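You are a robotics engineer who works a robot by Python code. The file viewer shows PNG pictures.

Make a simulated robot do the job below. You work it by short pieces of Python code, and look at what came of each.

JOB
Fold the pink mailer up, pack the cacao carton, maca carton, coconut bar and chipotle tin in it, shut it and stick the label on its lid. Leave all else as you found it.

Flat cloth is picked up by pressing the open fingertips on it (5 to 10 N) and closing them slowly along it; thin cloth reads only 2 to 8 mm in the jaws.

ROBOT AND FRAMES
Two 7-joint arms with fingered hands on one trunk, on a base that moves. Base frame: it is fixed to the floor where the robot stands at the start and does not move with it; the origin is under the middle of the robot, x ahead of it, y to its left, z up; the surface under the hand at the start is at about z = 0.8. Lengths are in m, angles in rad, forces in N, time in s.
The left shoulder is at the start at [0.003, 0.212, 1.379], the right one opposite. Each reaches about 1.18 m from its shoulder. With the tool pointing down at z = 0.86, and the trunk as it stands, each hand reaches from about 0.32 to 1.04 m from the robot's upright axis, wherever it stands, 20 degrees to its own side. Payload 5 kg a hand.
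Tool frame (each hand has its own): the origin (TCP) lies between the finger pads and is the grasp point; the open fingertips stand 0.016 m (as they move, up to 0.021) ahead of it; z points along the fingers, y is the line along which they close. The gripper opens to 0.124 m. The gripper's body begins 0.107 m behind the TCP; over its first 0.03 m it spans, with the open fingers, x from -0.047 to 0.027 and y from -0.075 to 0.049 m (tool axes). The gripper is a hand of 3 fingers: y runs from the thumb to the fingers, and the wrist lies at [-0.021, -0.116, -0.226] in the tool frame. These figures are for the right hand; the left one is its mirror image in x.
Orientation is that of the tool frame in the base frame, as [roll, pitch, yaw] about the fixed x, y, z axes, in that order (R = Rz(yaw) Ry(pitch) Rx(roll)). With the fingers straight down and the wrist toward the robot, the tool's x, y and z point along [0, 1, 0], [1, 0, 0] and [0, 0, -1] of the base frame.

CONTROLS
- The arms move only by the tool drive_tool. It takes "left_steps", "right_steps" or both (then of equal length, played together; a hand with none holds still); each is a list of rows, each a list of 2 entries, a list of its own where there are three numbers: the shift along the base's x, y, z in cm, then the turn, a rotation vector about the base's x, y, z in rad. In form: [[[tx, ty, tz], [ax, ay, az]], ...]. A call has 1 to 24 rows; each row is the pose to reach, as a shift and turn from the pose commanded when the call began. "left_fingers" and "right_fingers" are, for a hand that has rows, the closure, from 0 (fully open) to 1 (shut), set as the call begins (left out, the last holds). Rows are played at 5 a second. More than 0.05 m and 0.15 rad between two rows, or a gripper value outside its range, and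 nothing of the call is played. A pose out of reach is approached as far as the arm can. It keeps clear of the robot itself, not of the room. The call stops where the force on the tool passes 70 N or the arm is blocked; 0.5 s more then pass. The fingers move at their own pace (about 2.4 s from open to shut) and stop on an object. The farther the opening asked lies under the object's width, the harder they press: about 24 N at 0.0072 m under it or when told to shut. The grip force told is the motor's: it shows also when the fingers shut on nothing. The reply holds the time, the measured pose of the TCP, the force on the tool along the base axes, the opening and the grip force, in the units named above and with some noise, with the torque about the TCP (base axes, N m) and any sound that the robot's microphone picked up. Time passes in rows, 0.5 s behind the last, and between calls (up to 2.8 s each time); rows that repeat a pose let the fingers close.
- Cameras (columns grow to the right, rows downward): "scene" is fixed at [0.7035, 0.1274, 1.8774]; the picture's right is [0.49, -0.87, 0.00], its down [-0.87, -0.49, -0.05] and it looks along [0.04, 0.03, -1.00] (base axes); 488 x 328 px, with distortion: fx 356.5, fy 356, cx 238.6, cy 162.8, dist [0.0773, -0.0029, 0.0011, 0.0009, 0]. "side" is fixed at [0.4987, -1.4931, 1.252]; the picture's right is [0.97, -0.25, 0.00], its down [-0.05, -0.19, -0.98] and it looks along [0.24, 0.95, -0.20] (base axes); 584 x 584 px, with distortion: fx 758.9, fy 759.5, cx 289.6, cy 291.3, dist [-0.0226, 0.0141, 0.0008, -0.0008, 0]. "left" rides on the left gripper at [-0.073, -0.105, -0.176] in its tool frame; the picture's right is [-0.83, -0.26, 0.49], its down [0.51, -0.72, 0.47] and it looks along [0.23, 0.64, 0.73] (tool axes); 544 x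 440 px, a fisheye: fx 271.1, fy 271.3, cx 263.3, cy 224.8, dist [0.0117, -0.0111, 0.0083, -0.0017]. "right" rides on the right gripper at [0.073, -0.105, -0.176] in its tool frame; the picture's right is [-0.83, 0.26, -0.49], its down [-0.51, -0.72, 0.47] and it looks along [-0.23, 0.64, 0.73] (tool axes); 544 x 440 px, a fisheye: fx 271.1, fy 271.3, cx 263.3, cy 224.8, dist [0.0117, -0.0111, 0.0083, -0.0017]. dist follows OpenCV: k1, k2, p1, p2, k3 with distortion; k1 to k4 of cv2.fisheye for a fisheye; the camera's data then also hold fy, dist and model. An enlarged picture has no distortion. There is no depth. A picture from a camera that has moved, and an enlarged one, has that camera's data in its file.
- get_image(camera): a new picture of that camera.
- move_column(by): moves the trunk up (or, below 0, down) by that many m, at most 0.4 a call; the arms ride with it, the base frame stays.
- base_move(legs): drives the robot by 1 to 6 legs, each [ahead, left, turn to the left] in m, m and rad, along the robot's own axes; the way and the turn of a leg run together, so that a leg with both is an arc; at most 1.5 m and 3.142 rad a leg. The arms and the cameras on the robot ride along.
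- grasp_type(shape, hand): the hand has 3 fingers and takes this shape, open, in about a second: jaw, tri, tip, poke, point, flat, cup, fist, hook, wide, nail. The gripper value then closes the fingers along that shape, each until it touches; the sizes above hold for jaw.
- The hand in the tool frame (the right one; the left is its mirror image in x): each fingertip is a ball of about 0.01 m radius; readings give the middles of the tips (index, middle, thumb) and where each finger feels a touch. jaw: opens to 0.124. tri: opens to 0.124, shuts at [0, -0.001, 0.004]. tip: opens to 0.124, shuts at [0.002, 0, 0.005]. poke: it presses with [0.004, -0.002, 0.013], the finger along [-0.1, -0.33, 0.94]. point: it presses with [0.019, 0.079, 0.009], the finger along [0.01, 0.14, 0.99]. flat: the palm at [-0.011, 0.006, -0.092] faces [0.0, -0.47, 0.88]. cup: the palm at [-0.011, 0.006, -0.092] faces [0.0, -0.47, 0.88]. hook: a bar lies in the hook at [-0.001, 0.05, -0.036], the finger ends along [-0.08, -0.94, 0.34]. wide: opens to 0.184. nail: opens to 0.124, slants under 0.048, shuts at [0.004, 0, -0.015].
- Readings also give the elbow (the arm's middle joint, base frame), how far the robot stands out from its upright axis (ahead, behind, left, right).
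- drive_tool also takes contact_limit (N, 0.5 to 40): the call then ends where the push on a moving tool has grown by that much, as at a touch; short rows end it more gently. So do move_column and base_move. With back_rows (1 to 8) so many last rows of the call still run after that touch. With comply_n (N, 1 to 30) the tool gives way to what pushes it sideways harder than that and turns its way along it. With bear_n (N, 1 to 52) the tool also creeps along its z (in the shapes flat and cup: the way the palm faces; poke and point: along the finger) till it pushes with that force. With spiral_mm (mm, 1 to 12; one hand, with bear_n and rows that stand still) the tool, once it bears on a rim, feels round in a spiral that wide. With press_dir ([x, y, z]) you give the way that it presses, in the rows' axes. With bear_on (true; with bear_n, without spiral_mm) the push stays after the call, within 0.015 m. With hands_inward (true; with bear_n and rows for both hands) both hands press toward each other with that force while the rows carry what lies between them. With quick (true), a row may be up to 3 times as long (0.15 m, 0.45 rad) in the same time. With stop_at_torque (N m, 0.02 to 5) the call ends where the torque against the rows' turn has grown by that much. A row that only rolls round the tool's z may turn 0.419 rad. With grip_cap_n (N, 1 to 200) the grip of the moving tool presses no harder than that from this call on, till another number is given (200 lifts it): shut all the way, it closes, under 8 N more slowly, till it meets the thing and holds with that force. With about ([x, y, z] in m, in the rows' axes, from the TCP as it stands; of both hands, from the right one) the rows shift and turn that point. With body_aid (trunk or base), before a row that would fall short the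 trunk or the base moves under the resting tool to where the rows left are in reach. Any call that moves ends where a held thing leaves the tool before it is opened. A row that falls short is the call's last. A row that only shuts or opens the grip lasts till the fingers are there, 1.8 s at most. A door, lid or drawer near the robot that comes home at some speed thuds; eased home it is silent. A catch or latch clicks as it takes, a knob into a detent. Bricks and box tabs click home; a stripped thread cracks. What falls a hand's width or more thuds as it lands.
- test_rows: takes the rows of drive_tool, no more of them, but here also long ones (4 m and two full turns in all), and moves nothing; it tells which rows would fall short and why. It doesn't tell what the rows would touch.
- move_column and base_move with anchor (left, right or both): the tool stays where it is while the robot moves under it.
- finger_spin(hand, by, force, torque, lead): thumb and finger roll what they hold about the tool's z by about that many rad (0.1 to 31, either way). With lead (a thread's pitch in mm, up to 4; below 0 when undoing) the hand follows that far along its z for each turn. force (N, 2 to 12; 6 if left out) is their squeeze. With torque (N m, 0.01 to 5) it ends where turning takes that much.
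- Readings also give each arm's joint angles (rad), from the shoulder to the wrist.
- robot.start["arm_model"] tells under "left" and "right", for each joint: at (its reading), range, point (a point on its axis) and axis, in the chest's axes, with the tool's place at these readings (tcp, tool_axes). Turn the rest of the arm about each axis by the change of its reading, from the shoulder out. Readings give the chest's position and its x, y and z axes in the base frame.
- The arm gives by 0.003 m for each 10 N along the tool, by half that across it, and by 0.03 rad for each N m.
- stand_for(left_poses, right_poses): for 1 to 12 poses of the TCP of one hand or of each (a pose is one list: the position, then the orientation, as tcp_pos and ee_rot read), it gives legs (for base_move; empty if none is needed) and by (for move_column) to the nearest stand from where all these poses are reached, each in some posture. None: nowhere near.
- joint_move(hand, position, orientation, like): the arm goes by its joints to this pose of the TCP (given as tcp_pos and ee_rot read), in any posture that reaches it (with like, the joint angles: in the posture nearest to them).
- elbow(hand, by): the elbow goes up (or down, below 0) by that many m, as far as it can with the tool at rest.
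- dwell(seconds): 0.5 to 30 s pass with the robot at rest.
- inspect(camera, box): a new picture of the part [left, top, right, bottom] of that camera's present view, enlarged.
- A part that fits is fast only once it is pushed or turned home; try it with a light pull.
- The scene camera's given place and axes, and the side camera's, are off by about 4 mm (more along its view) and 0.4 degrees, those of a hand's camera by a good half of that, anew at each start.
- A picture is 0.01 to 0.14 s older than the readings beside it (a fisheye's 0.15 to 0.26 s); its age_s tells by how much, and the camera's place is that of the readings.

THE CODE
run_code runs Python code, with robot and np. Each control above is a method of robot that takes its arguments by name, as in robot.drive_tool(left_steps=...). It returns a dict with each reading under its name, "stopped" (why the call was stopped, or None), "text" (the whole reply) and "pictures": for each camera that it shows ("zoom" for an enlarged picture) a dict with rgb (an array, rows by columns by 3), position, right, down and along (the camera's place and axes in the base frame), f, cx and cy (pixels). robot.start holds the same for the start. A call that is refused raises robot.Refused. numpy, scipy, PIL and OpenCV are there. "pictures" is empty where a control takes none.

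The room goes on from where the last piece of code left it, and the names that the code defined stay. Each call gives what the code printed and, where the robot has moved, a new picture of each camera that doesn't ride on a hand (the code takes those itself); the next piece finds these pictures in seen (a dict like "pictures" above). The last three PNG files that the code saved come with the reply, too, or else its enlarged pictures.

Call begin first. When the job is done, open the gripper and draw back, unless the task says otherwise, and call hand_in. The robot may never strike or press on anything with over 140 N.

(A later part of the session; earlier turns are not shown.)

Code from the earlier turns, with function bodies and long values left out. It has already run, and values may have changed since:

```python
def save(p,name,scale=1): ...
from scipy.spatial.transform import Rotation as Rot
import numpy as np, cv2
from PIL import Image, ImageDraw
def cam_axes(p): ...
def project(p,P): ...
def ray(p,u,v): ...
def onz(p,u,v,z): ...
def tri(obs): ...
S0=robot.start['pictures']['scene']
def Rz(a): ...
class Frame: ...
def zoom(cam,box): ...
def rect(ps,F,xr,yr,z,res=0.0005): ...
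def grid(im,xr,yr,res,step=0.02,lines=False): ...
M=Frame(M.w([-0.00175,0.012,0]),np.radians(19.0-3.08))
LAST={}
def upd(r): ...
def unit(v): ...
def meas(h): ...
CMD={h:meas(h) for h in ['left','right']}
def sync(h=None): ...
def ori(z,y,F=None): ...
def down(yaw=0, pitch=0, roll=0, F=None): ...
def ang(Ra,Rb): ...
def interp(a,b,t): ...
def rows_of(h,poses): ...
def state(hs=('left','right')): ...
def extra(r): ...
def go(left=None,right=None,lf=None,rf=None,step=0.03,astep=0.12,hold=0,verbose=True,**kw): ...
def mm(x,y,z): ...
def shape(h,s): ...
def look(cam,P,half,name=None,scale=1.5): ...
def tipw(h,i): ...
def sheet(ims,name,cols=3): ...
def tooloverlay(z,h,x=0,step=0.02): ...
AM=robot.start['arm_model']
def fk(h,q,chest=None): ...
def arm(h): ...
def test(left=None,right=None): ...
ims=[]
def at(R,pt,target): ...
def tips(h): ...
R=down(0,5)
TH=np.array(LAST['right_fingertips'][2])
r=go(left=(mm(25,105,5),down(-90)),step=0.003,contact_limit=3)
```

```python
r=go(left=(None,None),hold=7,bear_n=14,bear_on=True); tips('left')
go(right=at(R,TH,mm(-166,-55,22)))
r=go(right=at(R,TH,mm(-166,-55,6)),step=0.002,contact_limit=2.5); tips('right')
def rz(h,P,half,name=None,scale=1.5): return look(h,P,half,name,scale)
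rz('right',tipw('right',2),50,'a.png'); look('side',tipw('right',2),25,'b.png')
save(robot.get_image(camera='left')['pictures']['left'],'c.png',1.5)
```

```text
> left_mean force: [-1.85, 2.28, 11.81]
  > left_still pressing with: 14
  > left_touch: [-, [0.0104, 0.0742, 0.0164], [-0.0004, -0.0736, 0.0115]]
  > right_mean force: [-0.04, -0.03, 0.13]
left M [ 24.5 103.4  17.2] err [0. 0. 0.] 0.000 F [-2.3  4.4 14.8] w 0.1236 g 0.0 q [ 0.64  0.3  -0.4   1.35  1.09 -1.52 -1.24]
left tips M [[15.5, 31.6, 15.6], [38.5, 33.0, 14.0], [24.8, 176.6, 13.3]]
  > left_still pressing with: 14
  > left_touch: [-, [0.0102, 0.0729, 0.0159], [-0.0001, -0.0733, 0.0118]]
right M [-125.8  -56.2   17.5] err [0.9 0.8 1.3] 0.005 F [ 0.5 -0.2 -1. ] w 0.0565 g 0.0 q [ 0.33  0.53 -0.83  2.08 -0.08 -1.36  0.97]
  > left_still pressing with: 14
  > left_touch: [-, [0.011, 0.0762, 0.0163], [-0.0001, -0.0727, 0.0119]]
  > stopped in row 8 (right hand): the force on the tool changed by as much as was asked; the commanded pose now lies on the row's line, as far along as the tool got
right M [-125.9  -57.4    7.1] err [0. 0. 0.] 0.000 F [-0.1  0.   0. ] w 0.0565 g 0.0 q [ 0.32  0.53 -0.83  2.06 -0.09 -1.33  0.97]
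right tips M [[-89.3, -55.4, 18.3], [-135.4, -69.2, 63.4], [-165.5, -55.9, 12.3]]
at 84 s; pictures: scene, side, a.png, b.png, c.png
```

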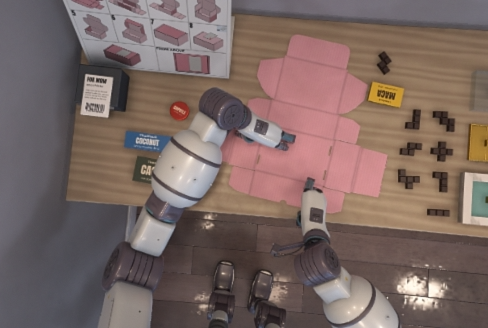

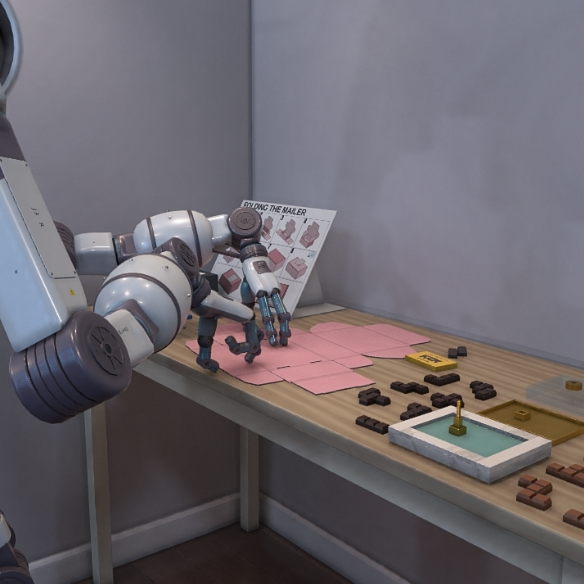

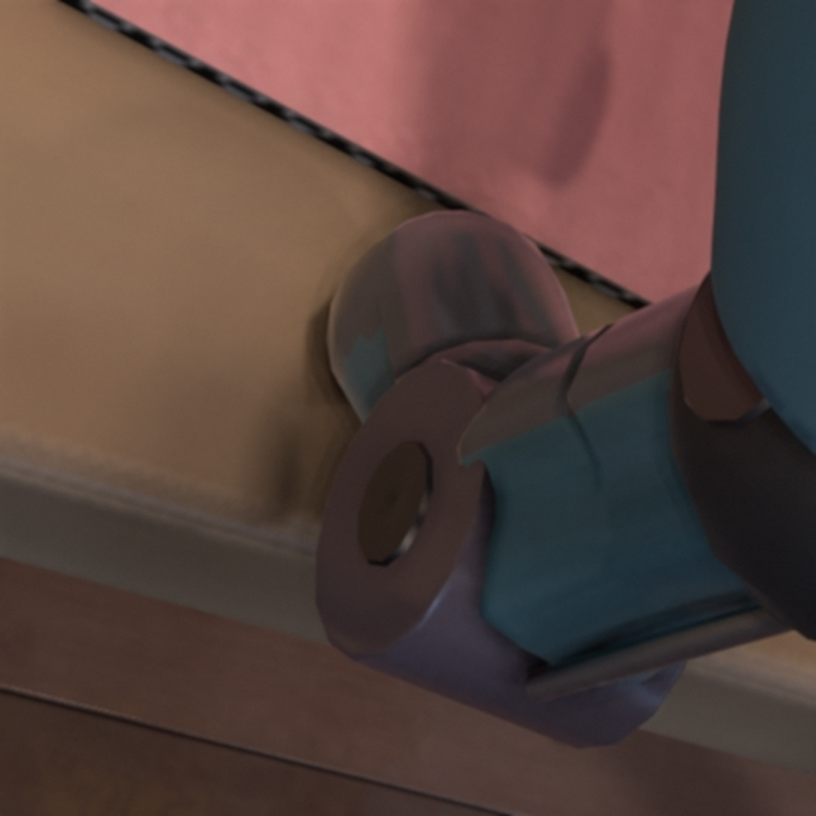

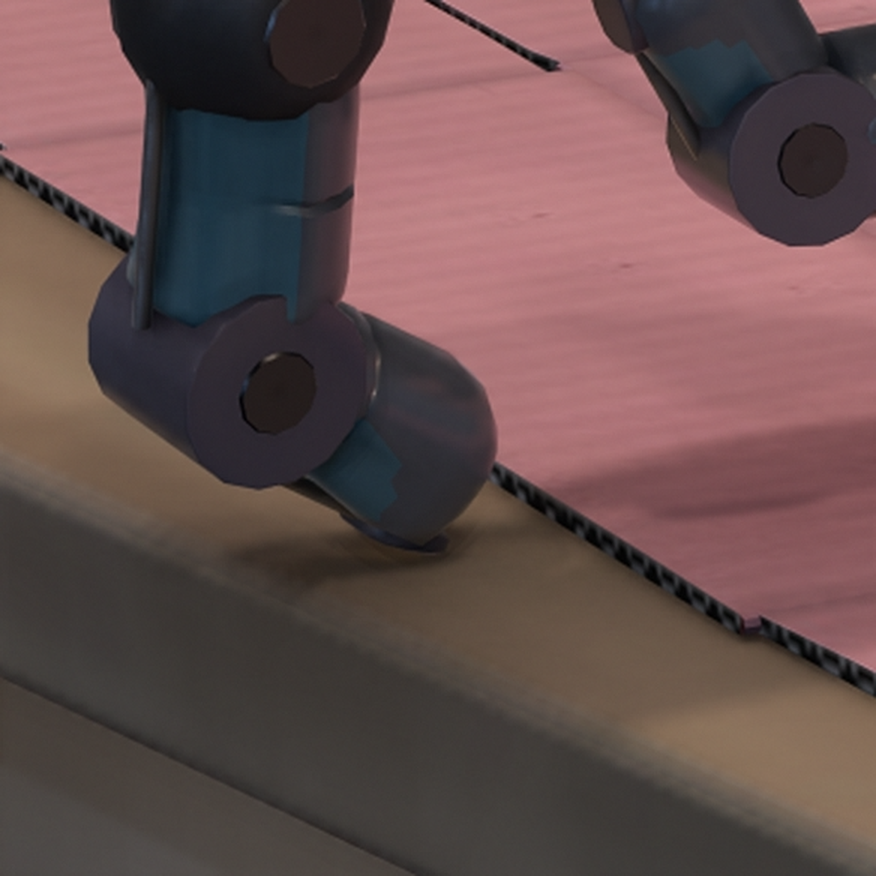

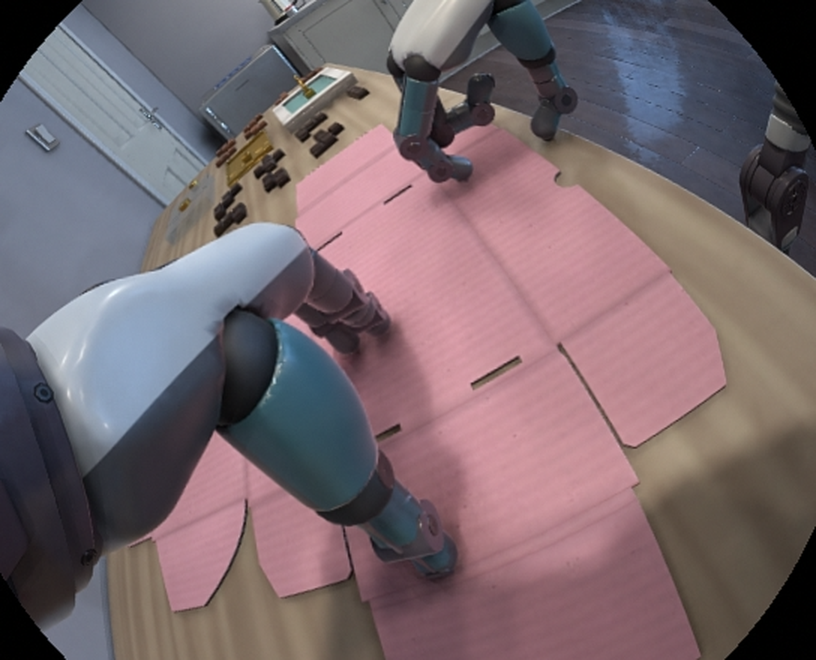

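```python
def mf(h): return M.lv(LAST.get(h+'_mean force',LAST[h+'_wrist_force']))
def rel(h,d,R=None): return (CMD[h][0]+M.wv(np.array(d,float)/1000), R if R is not None else CMD[h][1])
def log(h,i=2,r=None):
    r=r or LAST
    print('tip',(M.l(tipw(h,i))*1000).round(1),'cmd-meas',(M.lv(CMD[h][0]-meas(h)[0])*1000).round(1),'F',mf(h).round(1),'touch',r.get(h+'_touch'),r['stopped'] or '')
def upd(r):
    LAST.clear(); LAST.update({k:v for k,v in r.items() if k!='pictures'}); return r
go(right=rel('right',[0,0,-0.8]),hold=3,verbose=False); log('right')
for d in [4,3,2,1.5,1.5,1,1,1,1]:
    go(right=rel('right',[d,0,0]),hold=3,verbose=False); log('right')
    if mf('right')[0]<-5: break
look('side',tipw('right',2),20,'b.png')
```

```text
tip [-165.5  -55.7   12.4] cmd-meas [ 0.  -0.3 -0.8] F [ 0.1 -0.5  3. ] touch [None, None, [-0.0039, -0.0345, 0.0037]] 
tip [-163.   -54.3   12.9] cmd-meas [ 0.8 -0.6 -1.3] F [-1.4 -0.8  4.4] touch [None, None, [-0.0029, -0.036, 0.004]] 
tip [-159.2  -53.1   14.5] cmd-meas [ 0.4 -0.9 -2.3] F [-1.5  0.2  3.9] touch [None, None, [-0.0033, -0.0359, 0.0034]] 
tip [-156.8  -53.2   11.5] cmd-meas [-0.3 -2.4 -0.1] F [-1.   0.6  3. ] touch [None, None, [-0.0044, -0.0349, 0.0043]] 
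tip [-156.6  -53.8   13.1] cmd-meas [ 0.9 -1.8 -1.8] F [-1.1 -0.   2.9] touch [None, None, [-0.0032, -0.0368, 0.0036]] 
tip [-155.3  -56.1   13.7] cmd-meas [ 1.4 -1.1 -1.4] F [-0.5  1.   3.6] touch [None, None, [-0.005, -0.0362, 0.0034]] 
tip [-154.6  -56.5   12.2] cmd-meas [ 0.8 -1.  -0.8] F [-1.   0.3  3.5] touch [None, None, [-0.0047, -0.0355, 0.0045]] 
tip [-151.6  -55.    12.6] cmd-meas [-0.  -1.4 -0.9] F [-0.6 -0.7  3.5] touch [None, None, [-0.0043, -0.0345, 0.0039]] 
tip [-150.6  -55.9   12.5] cmd-meas [ 0.6 -1.7 -0.8] F [-1.8 -0.7  2.8] touch [None, None, [-0.0037, -0.036, 0.0039]] 
tip [-150.5  -57.2   12.9] cmd-meas [ 1.   0.7 -0.7] F [-3.8 -0.7  3.9] touch [None, None, [-0.0049, -0.0361, 0.0036]]
at 100 s; pictures: scene, side, b.png
```

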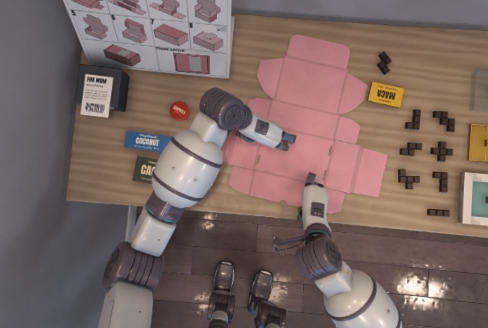

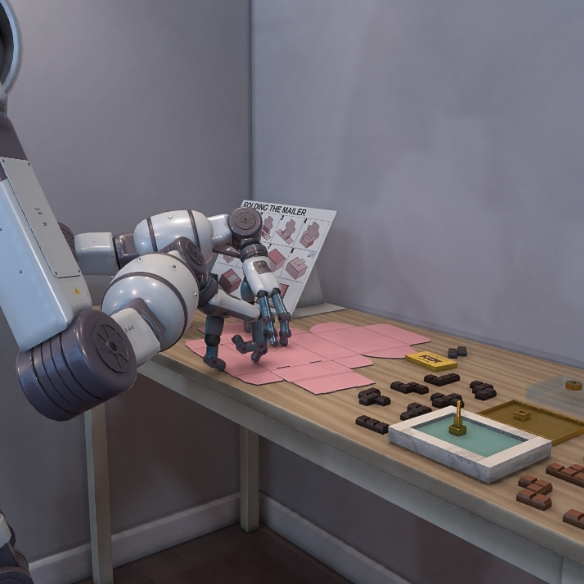

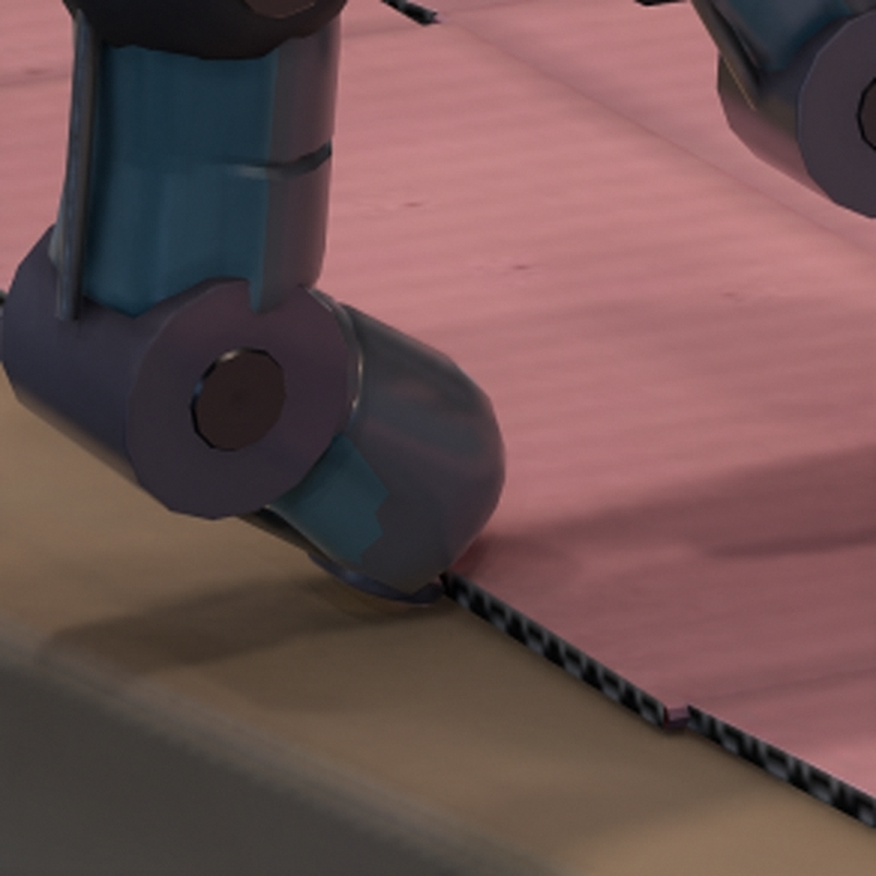

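```python
ims=[]
for d in [[1,0,0],[0.7,0,0],[0,0,2],[0.2,0,2],[0.3,0,3],[0.5,0,3]]:
    go(right=rel('right',d),hold=3,verbose=False); log('right')
    ims.append(look('side',mm(-150,-55,10),20))
sheet(ims,'a.png')
```

```text
tip [-151.   -56.7   12.4] cmd-meas [ 1.6  0.6 -0.7] F [-6.3 -1.1  4.1] touch [None, None, [-0.0044, -0.036, 0.0043]] 
tip [-150.9  -56.    12.5] cmd-meas [ 2.5 -0.7 -0.8] F [-5.8 -1.6  3.4] touch [None, None, [-0.0033, -0.0365, 0.005]] 
tip [-149.2  -56.9   12.1] cmd-meas [0.8 0.3 1.5] F [-4.2 -1.3  0.2] touch [None, None, [-0.0044, -0.0359, 0.0044]] 
tip [-148.2  -55.1   13.7] cmd-meas [ 0.6 -2.1  1.3] F [-3.7 -0.8 -0.6] touch [None, None, [-0.004, -0.0347, 0.0044]] 
tip [-149.1  -53.8   16.2] cmd-meas [ 0.7 -1.9  1.7] F [-3.2 -1.  -0.8] touch [None, None, [-0.0028, -0.0362, 0.0036]] 
tip [-146.8  -55.6   20.4] cmd-meas [ 0.6 -0.8  1.7] F [-3.9 -0.9 -0.4] touch [None, None, [-0.004, -0.0356, 0.0045]]
at 113 s; pictures: scene, side, a.png
```

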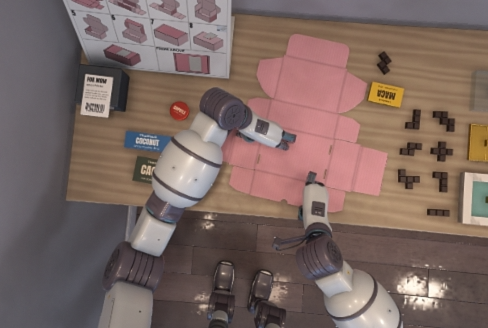

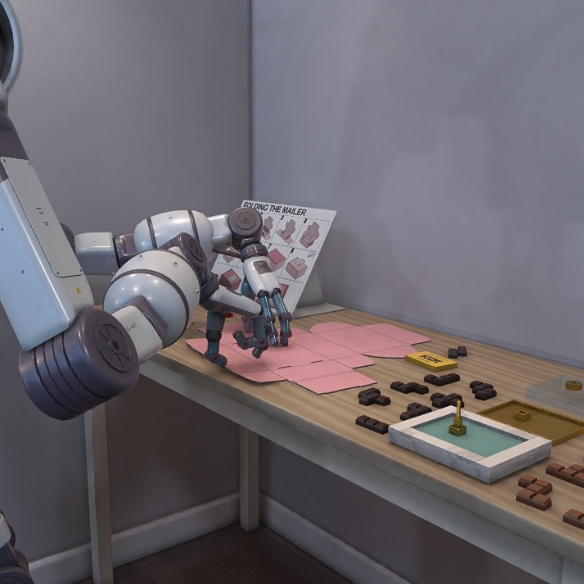

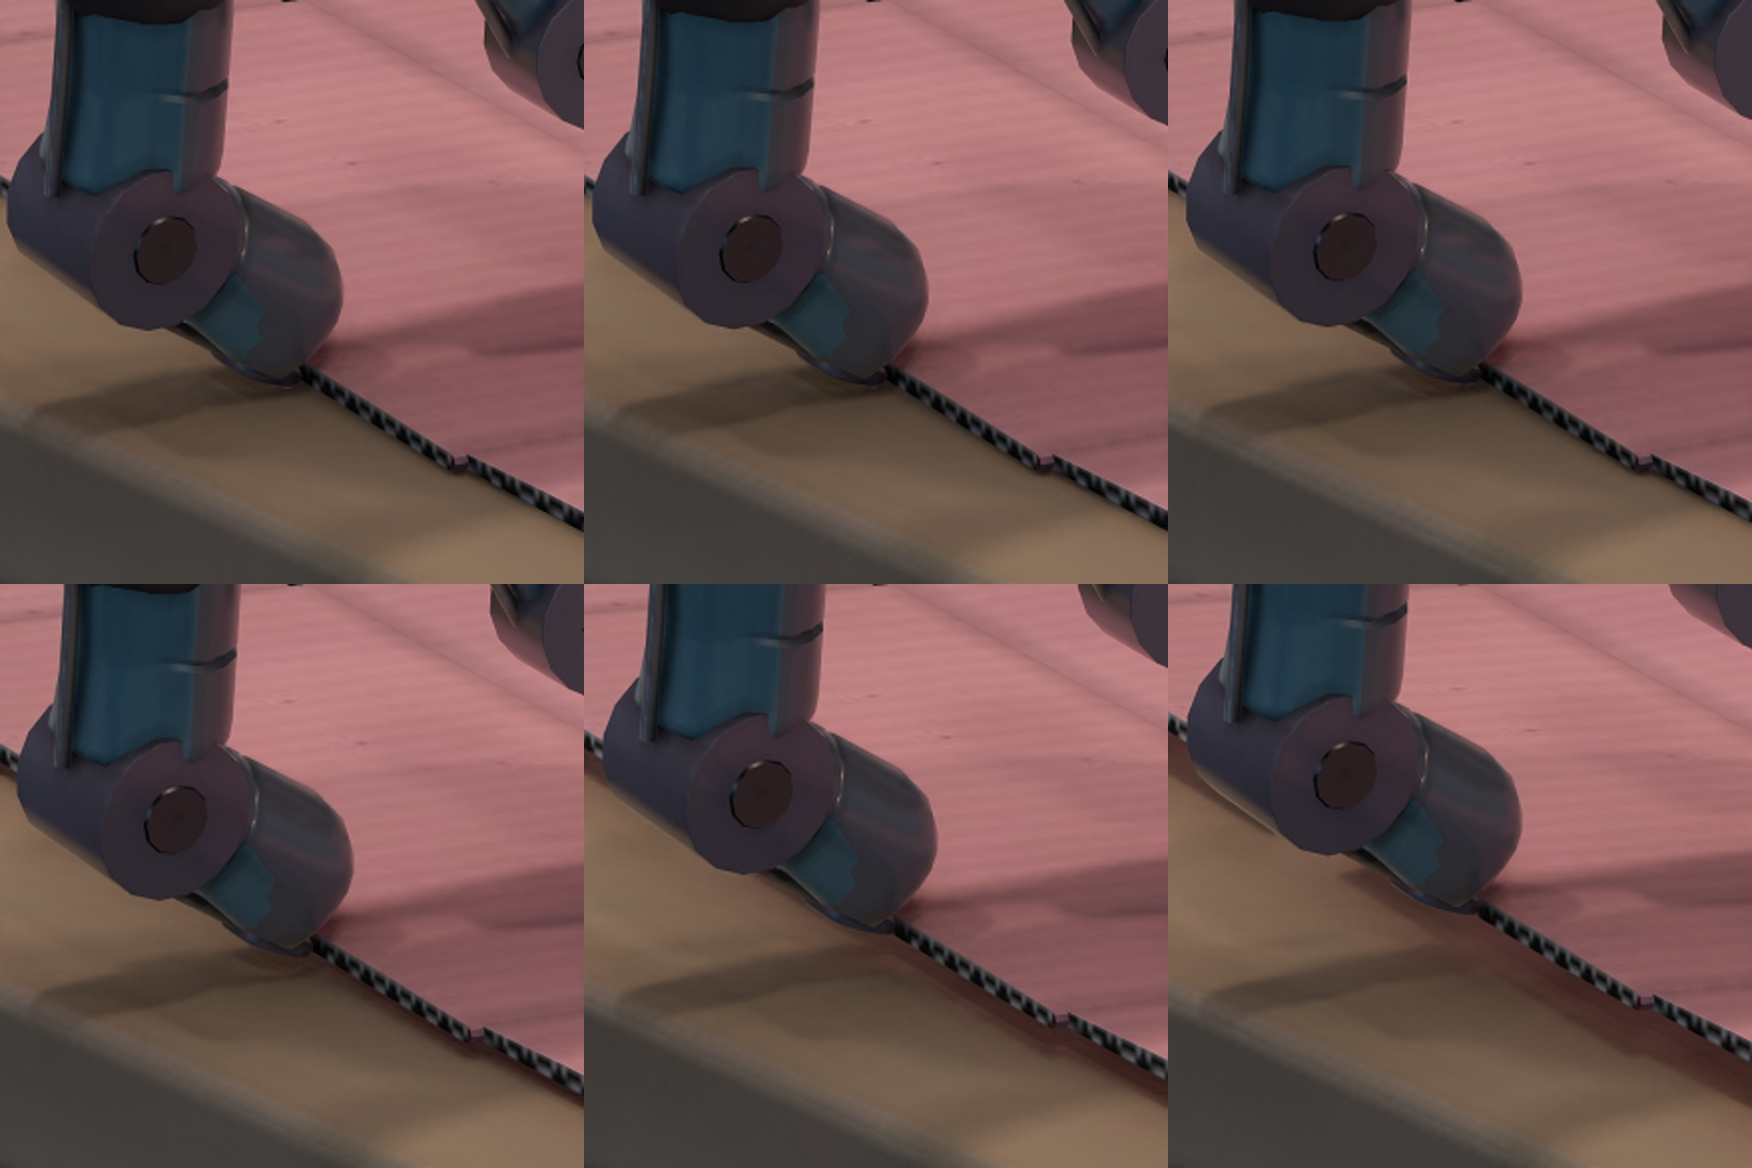

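```python
ims=[]
p0=CMD['right'][0].copy(); th0=np.radians(6); Rr=77.
def arcd(th): return np.array([Rr*(np.cos(th0)-np.cos(th)),0,Rr*(np.sin(th)-np.sin(th0))])
prev=6
for a in [12,18,25,32,39,46]:
    w=[(p0+M.wv(arcd(np.radians(t)))/1000,None) for t in np.linspace(prev,a,4)[1:]]; prev=a
    go(right=w,hold=4,verbose=False); print(a,end=' '); log('right')
    ims.append(look('side',tipw('right',2),35))
sheet(ims,'a.png')
```

```text
12 tip [-146.5  -55.    28.8] cmd-meas [ 0.  -0.2  0.6] F [-0.2 -0.1  0.4] touch None 
18 tip [-143.3  -54.2   36.7] cmd-meas [-1.1 -1.   0.4] F [-0.1  0.3 -0.1] touch None 
25 tip [-140.2  -52.9   43.5] cmd-meas [-0.7 -2.3  2.4] F [-0.1 -0.1 -0.1] touch None 
32 tip [-136.1  -54.5   53.6] cmd-meas [-0.4 -0.7  0.6] F [ 0.1  0.1 -0.2] touch None 
39 tip [-129.9  -53.1   61.1] cmd-meas [-1.2 -2.1  0.7] F [0.  0.1 0.2] touch None 
46 tip [-123.8  -54.3   68.4] cmd-meas [-0.9 -0.9  0.3] F [ 0.  -0.1  0.3] touch None
at 131 s; pictures: scene, side, a.png
```

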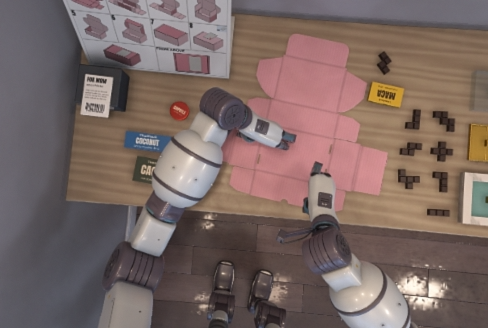

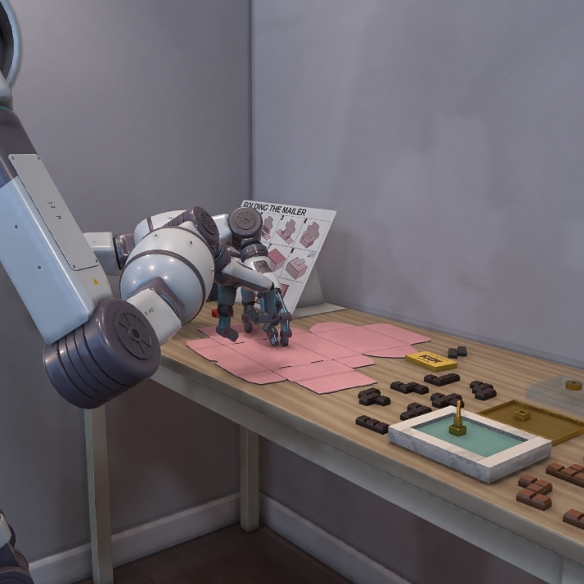

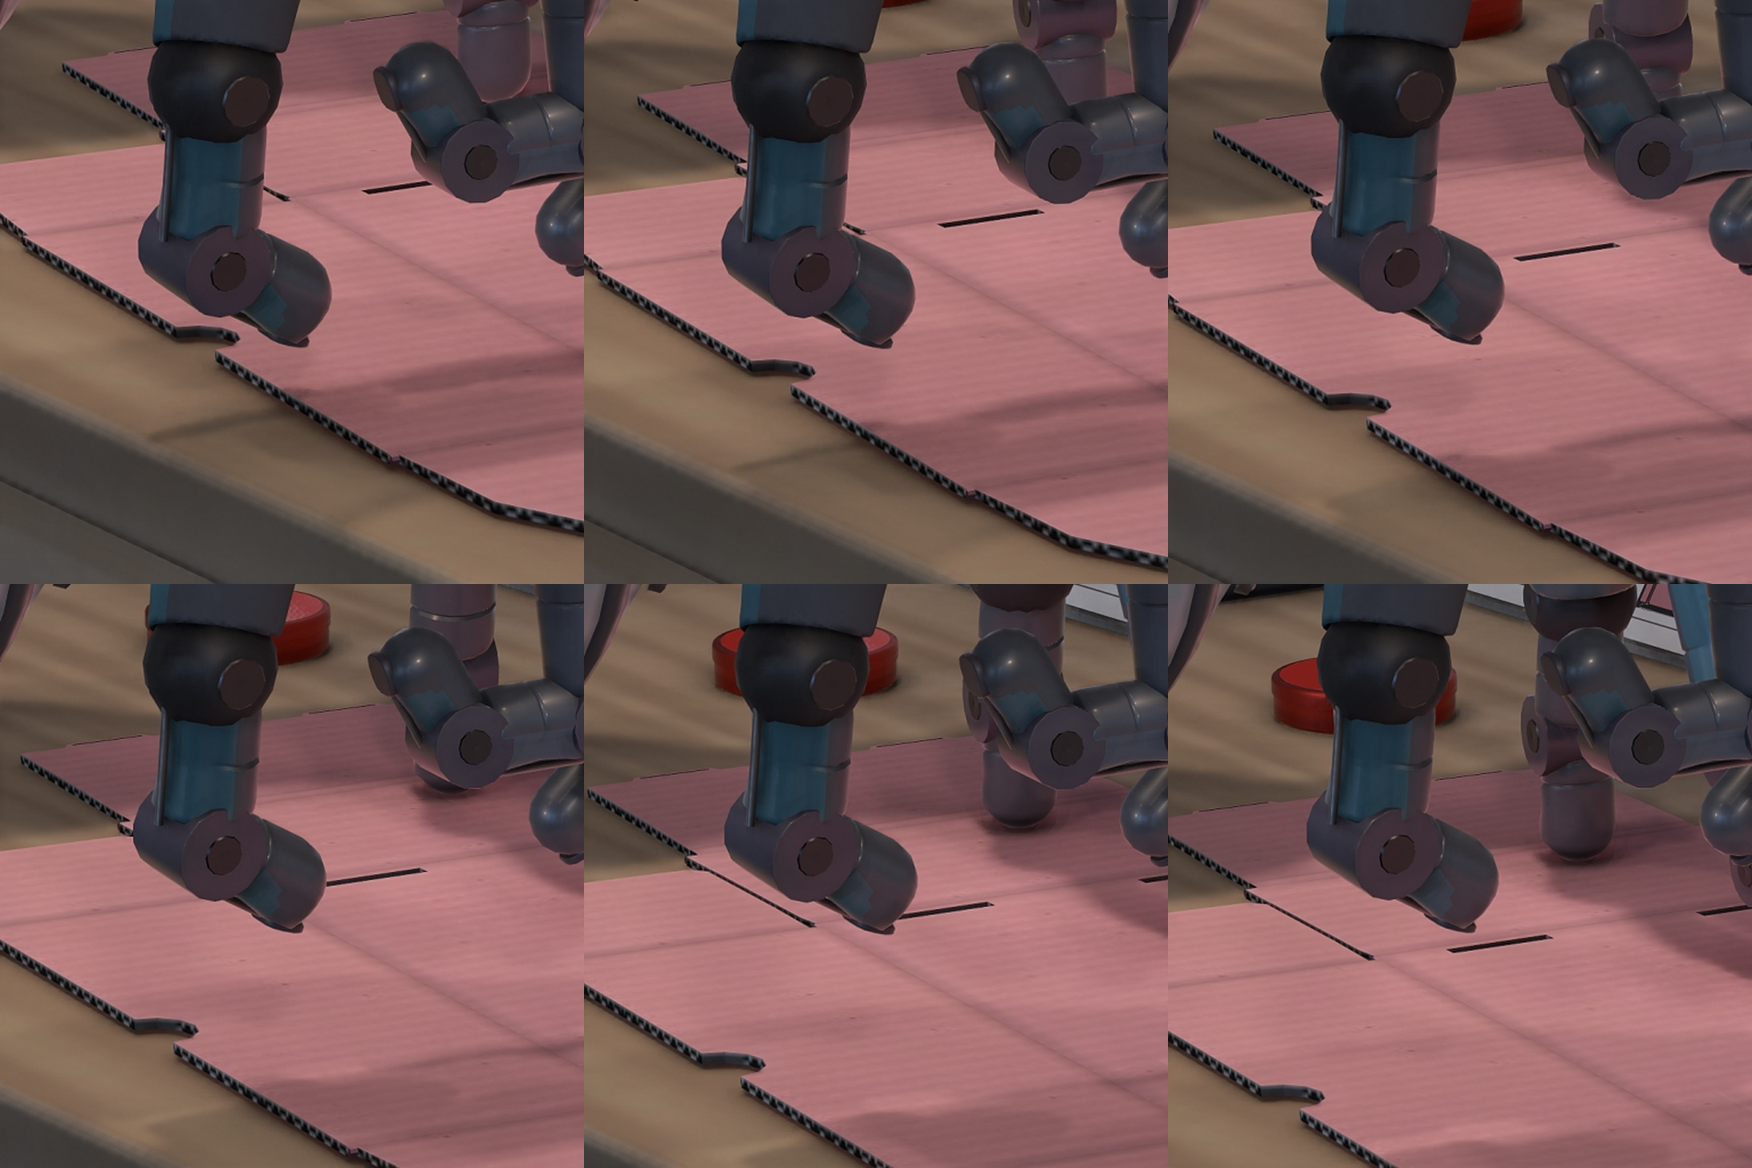

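```python
go(left=rel('left',[0,0,8]),verbose=False)
go(left=(mm(25,105,26),down(-90,-1.2)),verbose=False)
r=go(left=(None,None),hold=10,bear_n=28,bear_on=True); tips('left')
R=down(0,5)
go(right=[at(R,TH,mm(-168,-55,68)),at(R,TH,mm(-168,35,40)),at(R,TH,mm(-162,35,20))],verbose=False)
r=go(right=at(R,TH,mm(-162,35,8)),step=0.002,contact_limit=2.5,verbose=False); log('right')
go(right=rel('right',[0,0,-0.4]),hold=3,verbose=False); log('right')
r=go(right=rel('right',[18,0,0]),step=0.001,contact_limit=4,verbose=False); log('right')
look('side',tipw('right',2),20,'b.png')
```

```text
> left_mean force: [-4.57, 4.0, 24.49]
  > left_still pressing with: 28
  > left_touch: [-, [0.0105, 0.0751, 0.0165], -]
  > right_mean force: [0.13, 0.22, 0.05]
left M [ 26.4 107.   17.4] err [0. 0. 0.] 0.000 F [-4.8  7.1 26.9] w 0.1194 g 0.0 q [ 0.65  0.3  -0.41  1.34  1.08 -1.51 -1.23]
left tips M [[17.9, 35.1, 15.3], [41.0, 35.8, 13.8], [26.1, 180.4, 13.8]]
tip [-161.9   36.    11.6] cmd-meas [0. 0. 0.] F [0.6 1.2 0.4] touch [None, None, [-0.0032, -0.0349, 0.0041]] stopped in row 5 (right hand): the force on the tool changed by as much as was asked; the commanded pose now lies on the row's line, as far along as the tool got
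tip [-161.8   34.2   11.7] cmd-meas [-0.2  0.2 -0.1] F [ 0.4 -0.   1.1] touch [None, None, [-0.0031, -0.0367, 0.0042]] 
tip [-148.7   36.    13.1] cmd-meas [0. 0. 0.] F [-2.3  0.1  1.2] touch [None, None, [-0.0028, -0.0353, 0.0046]] stopped in row 17 (right hand): the force on the tool changed by as much as was asked; the commanded pose now lies on the row's line, as far along as the tool got
at 149 s; pictures: scene, side, b.png
```

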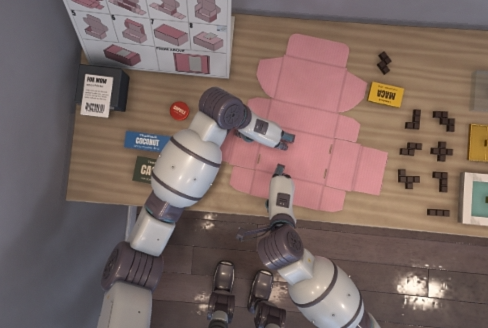

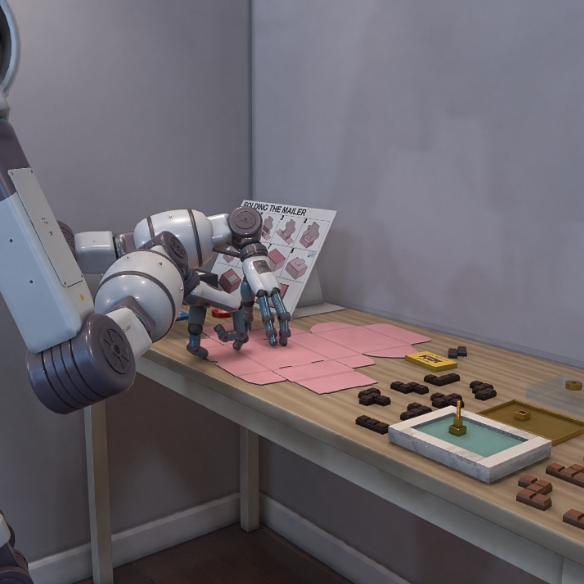

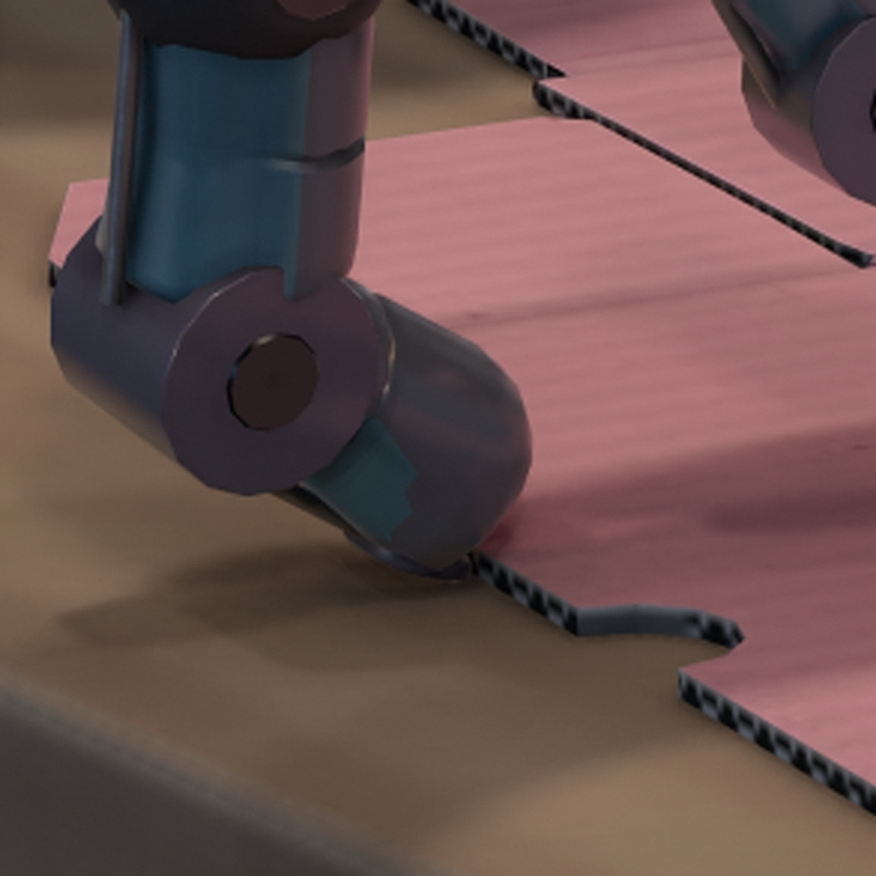

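```python
def lift_arc(h,inward,a0,a1,Rr,force=8,n=4,hold=1):
    # inward: horizontal unit vector (M) from flap edge toward the hinge
    inward=np.array(inward,float); p0=CMD[h][0].copy(); t0=np.radians(a0); w=[]
    for t in np.radians(np.linspace(a0,a1,n+1)[1:]):
        w.append((p0+M.wv(inward*Rr*(np.cos(t0)-np.cos(t))+np.array([0,0,Rr*(np.sin(t)-np.sin(t0))]))/1000,None))
    tm=np.radians((a0+a1)/2); d=M.wv(inward*np.cos(tm)-np.array([0,0,np.sin(tm)]))
    return go(**{h:w},hold=hold,bear_n=force,press_dir=[float(x) for x in d],verbose=False)
go(right=(None,None),hold=3,bear_n=8,press_dir=[float(x) for x in M.wv([1,0,-0.1])/np.hypot(1,.1)],verbose=False); log('right')
ims=[]; prev=0
for a in [6,12,18,25,32,40]:
    r=lift_arc('right',[1,0,0],prev,a,77,hold=2); prev=a; print(a,end=' '); log('right')
    ims.append(look('side',tipw('right',2),35))
    if LAST.get('right_touch') is None: break
sheet(ims,'a.png')
```

```text
tip [-148.2   35.4   13.3] cmd-meas [0. 0. 0.] F [-5.2  0.3  3.4] touch [None, None, [-0.003, -0.0361, 0.0041]] 
6 tip [-146.6   33.4   17.4] cmd-meas [0. 0. 0.] F [-6.3 -0.2 -0.6] touch [None, None, [-0.0039, -0.0364, 0.0044]] 
12 tip [-145.4   34.5   26.1] cmd-meas [0. 0. 0.] F [-8.4 -1.8 -0.5] touch [None, None, [-0.0034, -0.0355, 0.0049]] 
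18 tip [-142.9   35.1   35.1] cmd-meas [0. 0. 0.] F [-8.9 -1.6 -0.8] touch [None, None, [-0.0029, -0.0357, 0.0045]] 
25 tip [-140.8   35.5   43.2] cmd-meas [0. 0. 0.] F [-8.  -1.  -0.1] touch [None, None, [-0.0042, -0.0374, 0.0034]] 
32 tip [-134.8   35.7   52.7] cmd-meas [0. 0. 0.] F [-9.1 -0.4  0.9] touch [None, None, [-0.0028, -0.0369, 0.0044]] 
40 tip [-118.6   36.6   57.9] cmd-meas [0. 0. 0.] F [-0.   0.3  0.1] touch None
at 166 s; pictures: scene, side, a.png
```

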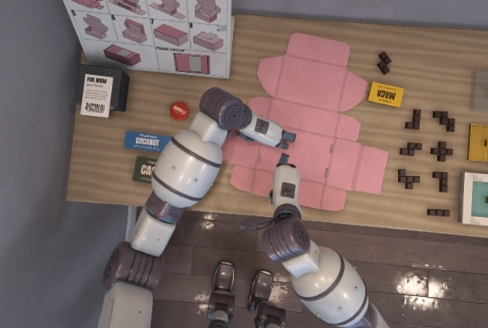

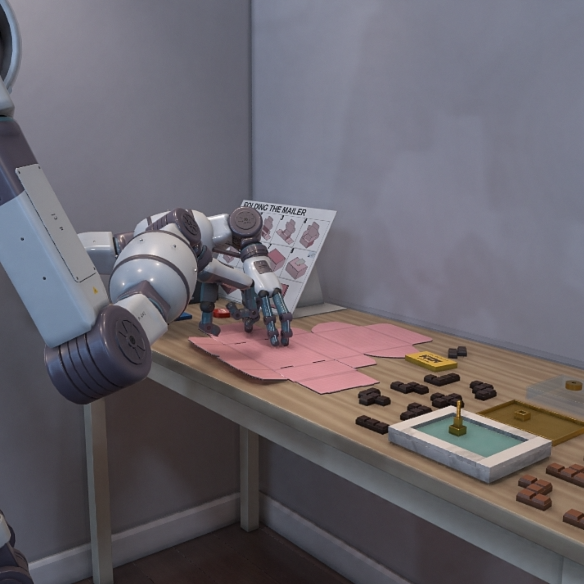

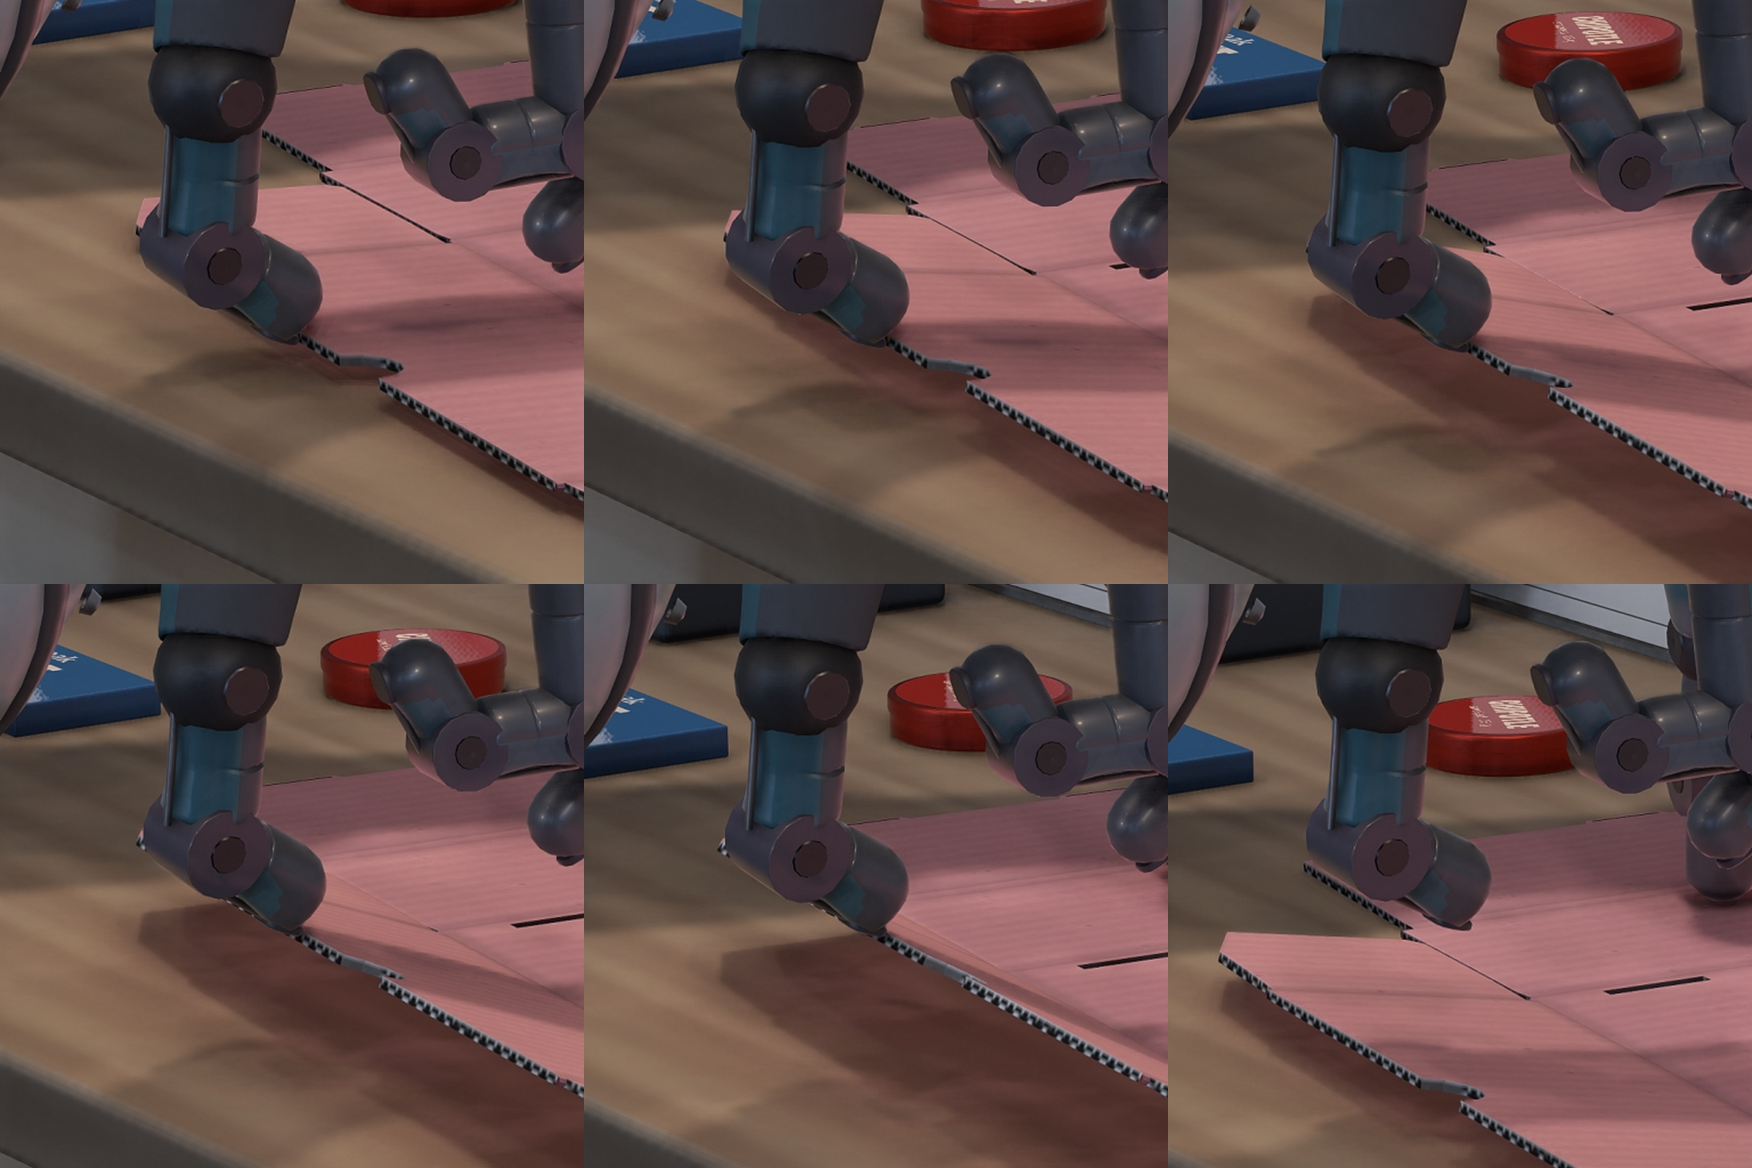

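```python
from scipy.optimize import least_squares
def mir(P): return [(x,-y) for x,y in P]
PAN={}
def panel(n,parent,hp,hd,poly): PAN[n]=dict(parent=parent,hp=hp,hd=hd,poly=poly)   # hd: outward direction in the flat
panel('base',None,None,None,[(-71.5,-108),(71.5,-108),(71.5,108),(-71.5,108)])
panel('F','base',(-71.5,0),(-1,0),[(-71.5,-105),(-149,-105),(-149,105),(-71.5,105)])
panel('B','base',(71.5,0),(1,0),[(71.5,-105),(149.5,-105),(149.5,105),(71.5,105)])
panel('lid','B',(149.5,0),(1,0),[(149.5,-97),(288.5,-97),(288.5,97),(149.5,97)])
panel('tuck','lid',(288.5,0),(1,0),[(288.5,-92),(340,-92),(354,-86),(360.5,-71),(360.5,71),(354,86),(340,92),(288.5,92)])
for s,n in ((1,'L'),(-1,'R')):
    f=(lambda P:P) if s>0 else mir
    panel('eF'+n,'F',(0,105*s),(0,s),f([(-75,105),(-75,168),(-79,172),(-131,172),(-144.5,147),(-147,105)]))
    panel('eB'+n,'B',(0,105*s),(0,s),f([(75,105),(75,168),(79,172),(131,172),(144.5,147),(147,105)]))
    panel('S'+n,'base',(0,108*s),(0,s),f([(-72.5,108),(-72.5,186.5),(72.5,186.5),(72.5,108)]))
    panel('T'+n,'S'+n,(0,186.5*s),(0,s),f([(-69,186.5),(-69,193),(69,193),(69,186.5)]))
    panel('I'+n,'T'+n,(0,193*s),(0,s),f([(-69,193),(-65.7,268.5),(65.7,268.5),(69,193)]))
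    panel('d'+n,'lid',(0,97*s),(0,s),f([(152,97),(155,112),(164,129),(182,147),(211,165.5),(258,165.5),(282,97)]))
SLOTS=[[(a*23,b*99.5),(a*52.5,b*99.5),(a*52.5,b*104),(a*23,b*104)] for a in(1,-1) for b in (1,-1)]
ST={n:0. for n in PAN if n!='base'}; ST.update(x=0.,y=0.,yaw=0.)
M0=Frame(M.o,M.a)
def BF(st=None):
    st=st or ST
    return Frame(M0.w([st['x']/1000,st['y']/1000,0]),M0.a+np.radians(st['yaw']))
def ptloc(n,P,st=None):
    st=st or ST
    P=np.atleast_2d(np.array(P,float))
    if P.shape[1]==2: P=np.c_[P,np.full(len(P),1.5)]
    while PAN[n]['parent']:
        a=PAN[n]; hp=np.array([*a['hp'],1.5]); ax=np.cross([*a['hd'],0],[0,0,1])
        P=(P-hp)@Rot.from_rotvec(ax*np.radians(st[n])).as_matrix().T+hp; n=a['parent']
    return P
def ptw(n,P,st=None): return BF(st).w(ptloc(n,P,st)/1000)
def overlay(p,st=None,scale=1.5,names=None,zoff=1.5):
    I=Image.fromarray(np.asarray(p['rgb']).astype(np.uint8)); I=I.resize((int(I.width*scale),int(I.height*scale)),Image.LANCZOS); d=ImageDraw.Draw(I)
    items=[(n,PAN[n]['poly']) for n in (names or PAN)]+([('base',s) for s in SLOTS] if not names or 'base' in names else [])
    for n,poly in items:
        P=np.array(poly+[poly[0]],float); P=np.concatenate([np.linspace(P[i],P[i+1],6) for i in range(len(P)-1)])
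        W=ptw(n,np.c_[P,np.full(len(P),zoff)],st)
        if ((W-p['position'])@p['along']).min()<0.01 and p.get('model')!='fisheye': continue
        uv=(project(p,W)+0.5)*scale-0.5
        d.line([tuple(q) for q in uv],fill=(0,255,0),width=1)
    return np.array(I)
def mosaic(F,xr,yr,z,res=0.0005,w=84):
    C=F.w([[x,y,z] for x in xr for y in yr]); uv=project(S0,C); u0,v0=np.maximum(uv.min(0),0); u1,v1=np.minimum(uv.max(0),[487,327])
    hgt=w*328/488; ps=[]
    for u in np.linspace(u0,max(u0,u1-w),int(np.ceil(max(u1-u0-w,0)/(w-8)))+1):
        for v in np.linspace(v0,max(v0,v1-hgt),int(np.ceil(max(v1-v0-hgt,0)/(hgt-6)))+1):
            ps.append(zoom('scene',[u,v,min(u+w,488),min(v+hgt,328)]))
    return ps
def top(name='a.png',xr=(-0.2,0.4),yr=(-0.3,0.3),z=0.003,res=0.0006,w=120,model=True,F=None,names=None):
    global PSL
    F=F or M
    PSL=mosaic(F,xr,yr,z,res,w); I=grid(rect(PSL,F,xr,yr,z,res),xr,yr,res); d=ImageDraw.Draw(I); c=S0['position']
    if model:
        for n,poly in [(n,PAN[n]['poly']) for n in (names or PAN)]+[('base',s) for s in SLOTS]:
            P=np.array(poly+[poly[0]],float); W=ptw(n,np.c_[P,np.full(len(P),3.0 if z<0.01 else 1.5)])
            W=c+(W-c)*((0.8+z-c[2])/(W[:,2]-c[2]))[:,None]; L=F.l(W)
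            d.line([((yr[1]-q[1])/res,(xr[1]-q[0])/res) for q in L],fill=(0,255,0),width=1)
    I.save(name)
go(right=[rel('right',[-50,0,10]),rel('right',[-70,-60,30])],verbose=False)
ST['F']=10
top()
z=look('side',mm(-110,-100,10),45); Image.fromarray(overlay(z)).save('b.png')
```

```text
at 169 s; pictures: scene, side, a.png, b.png
```

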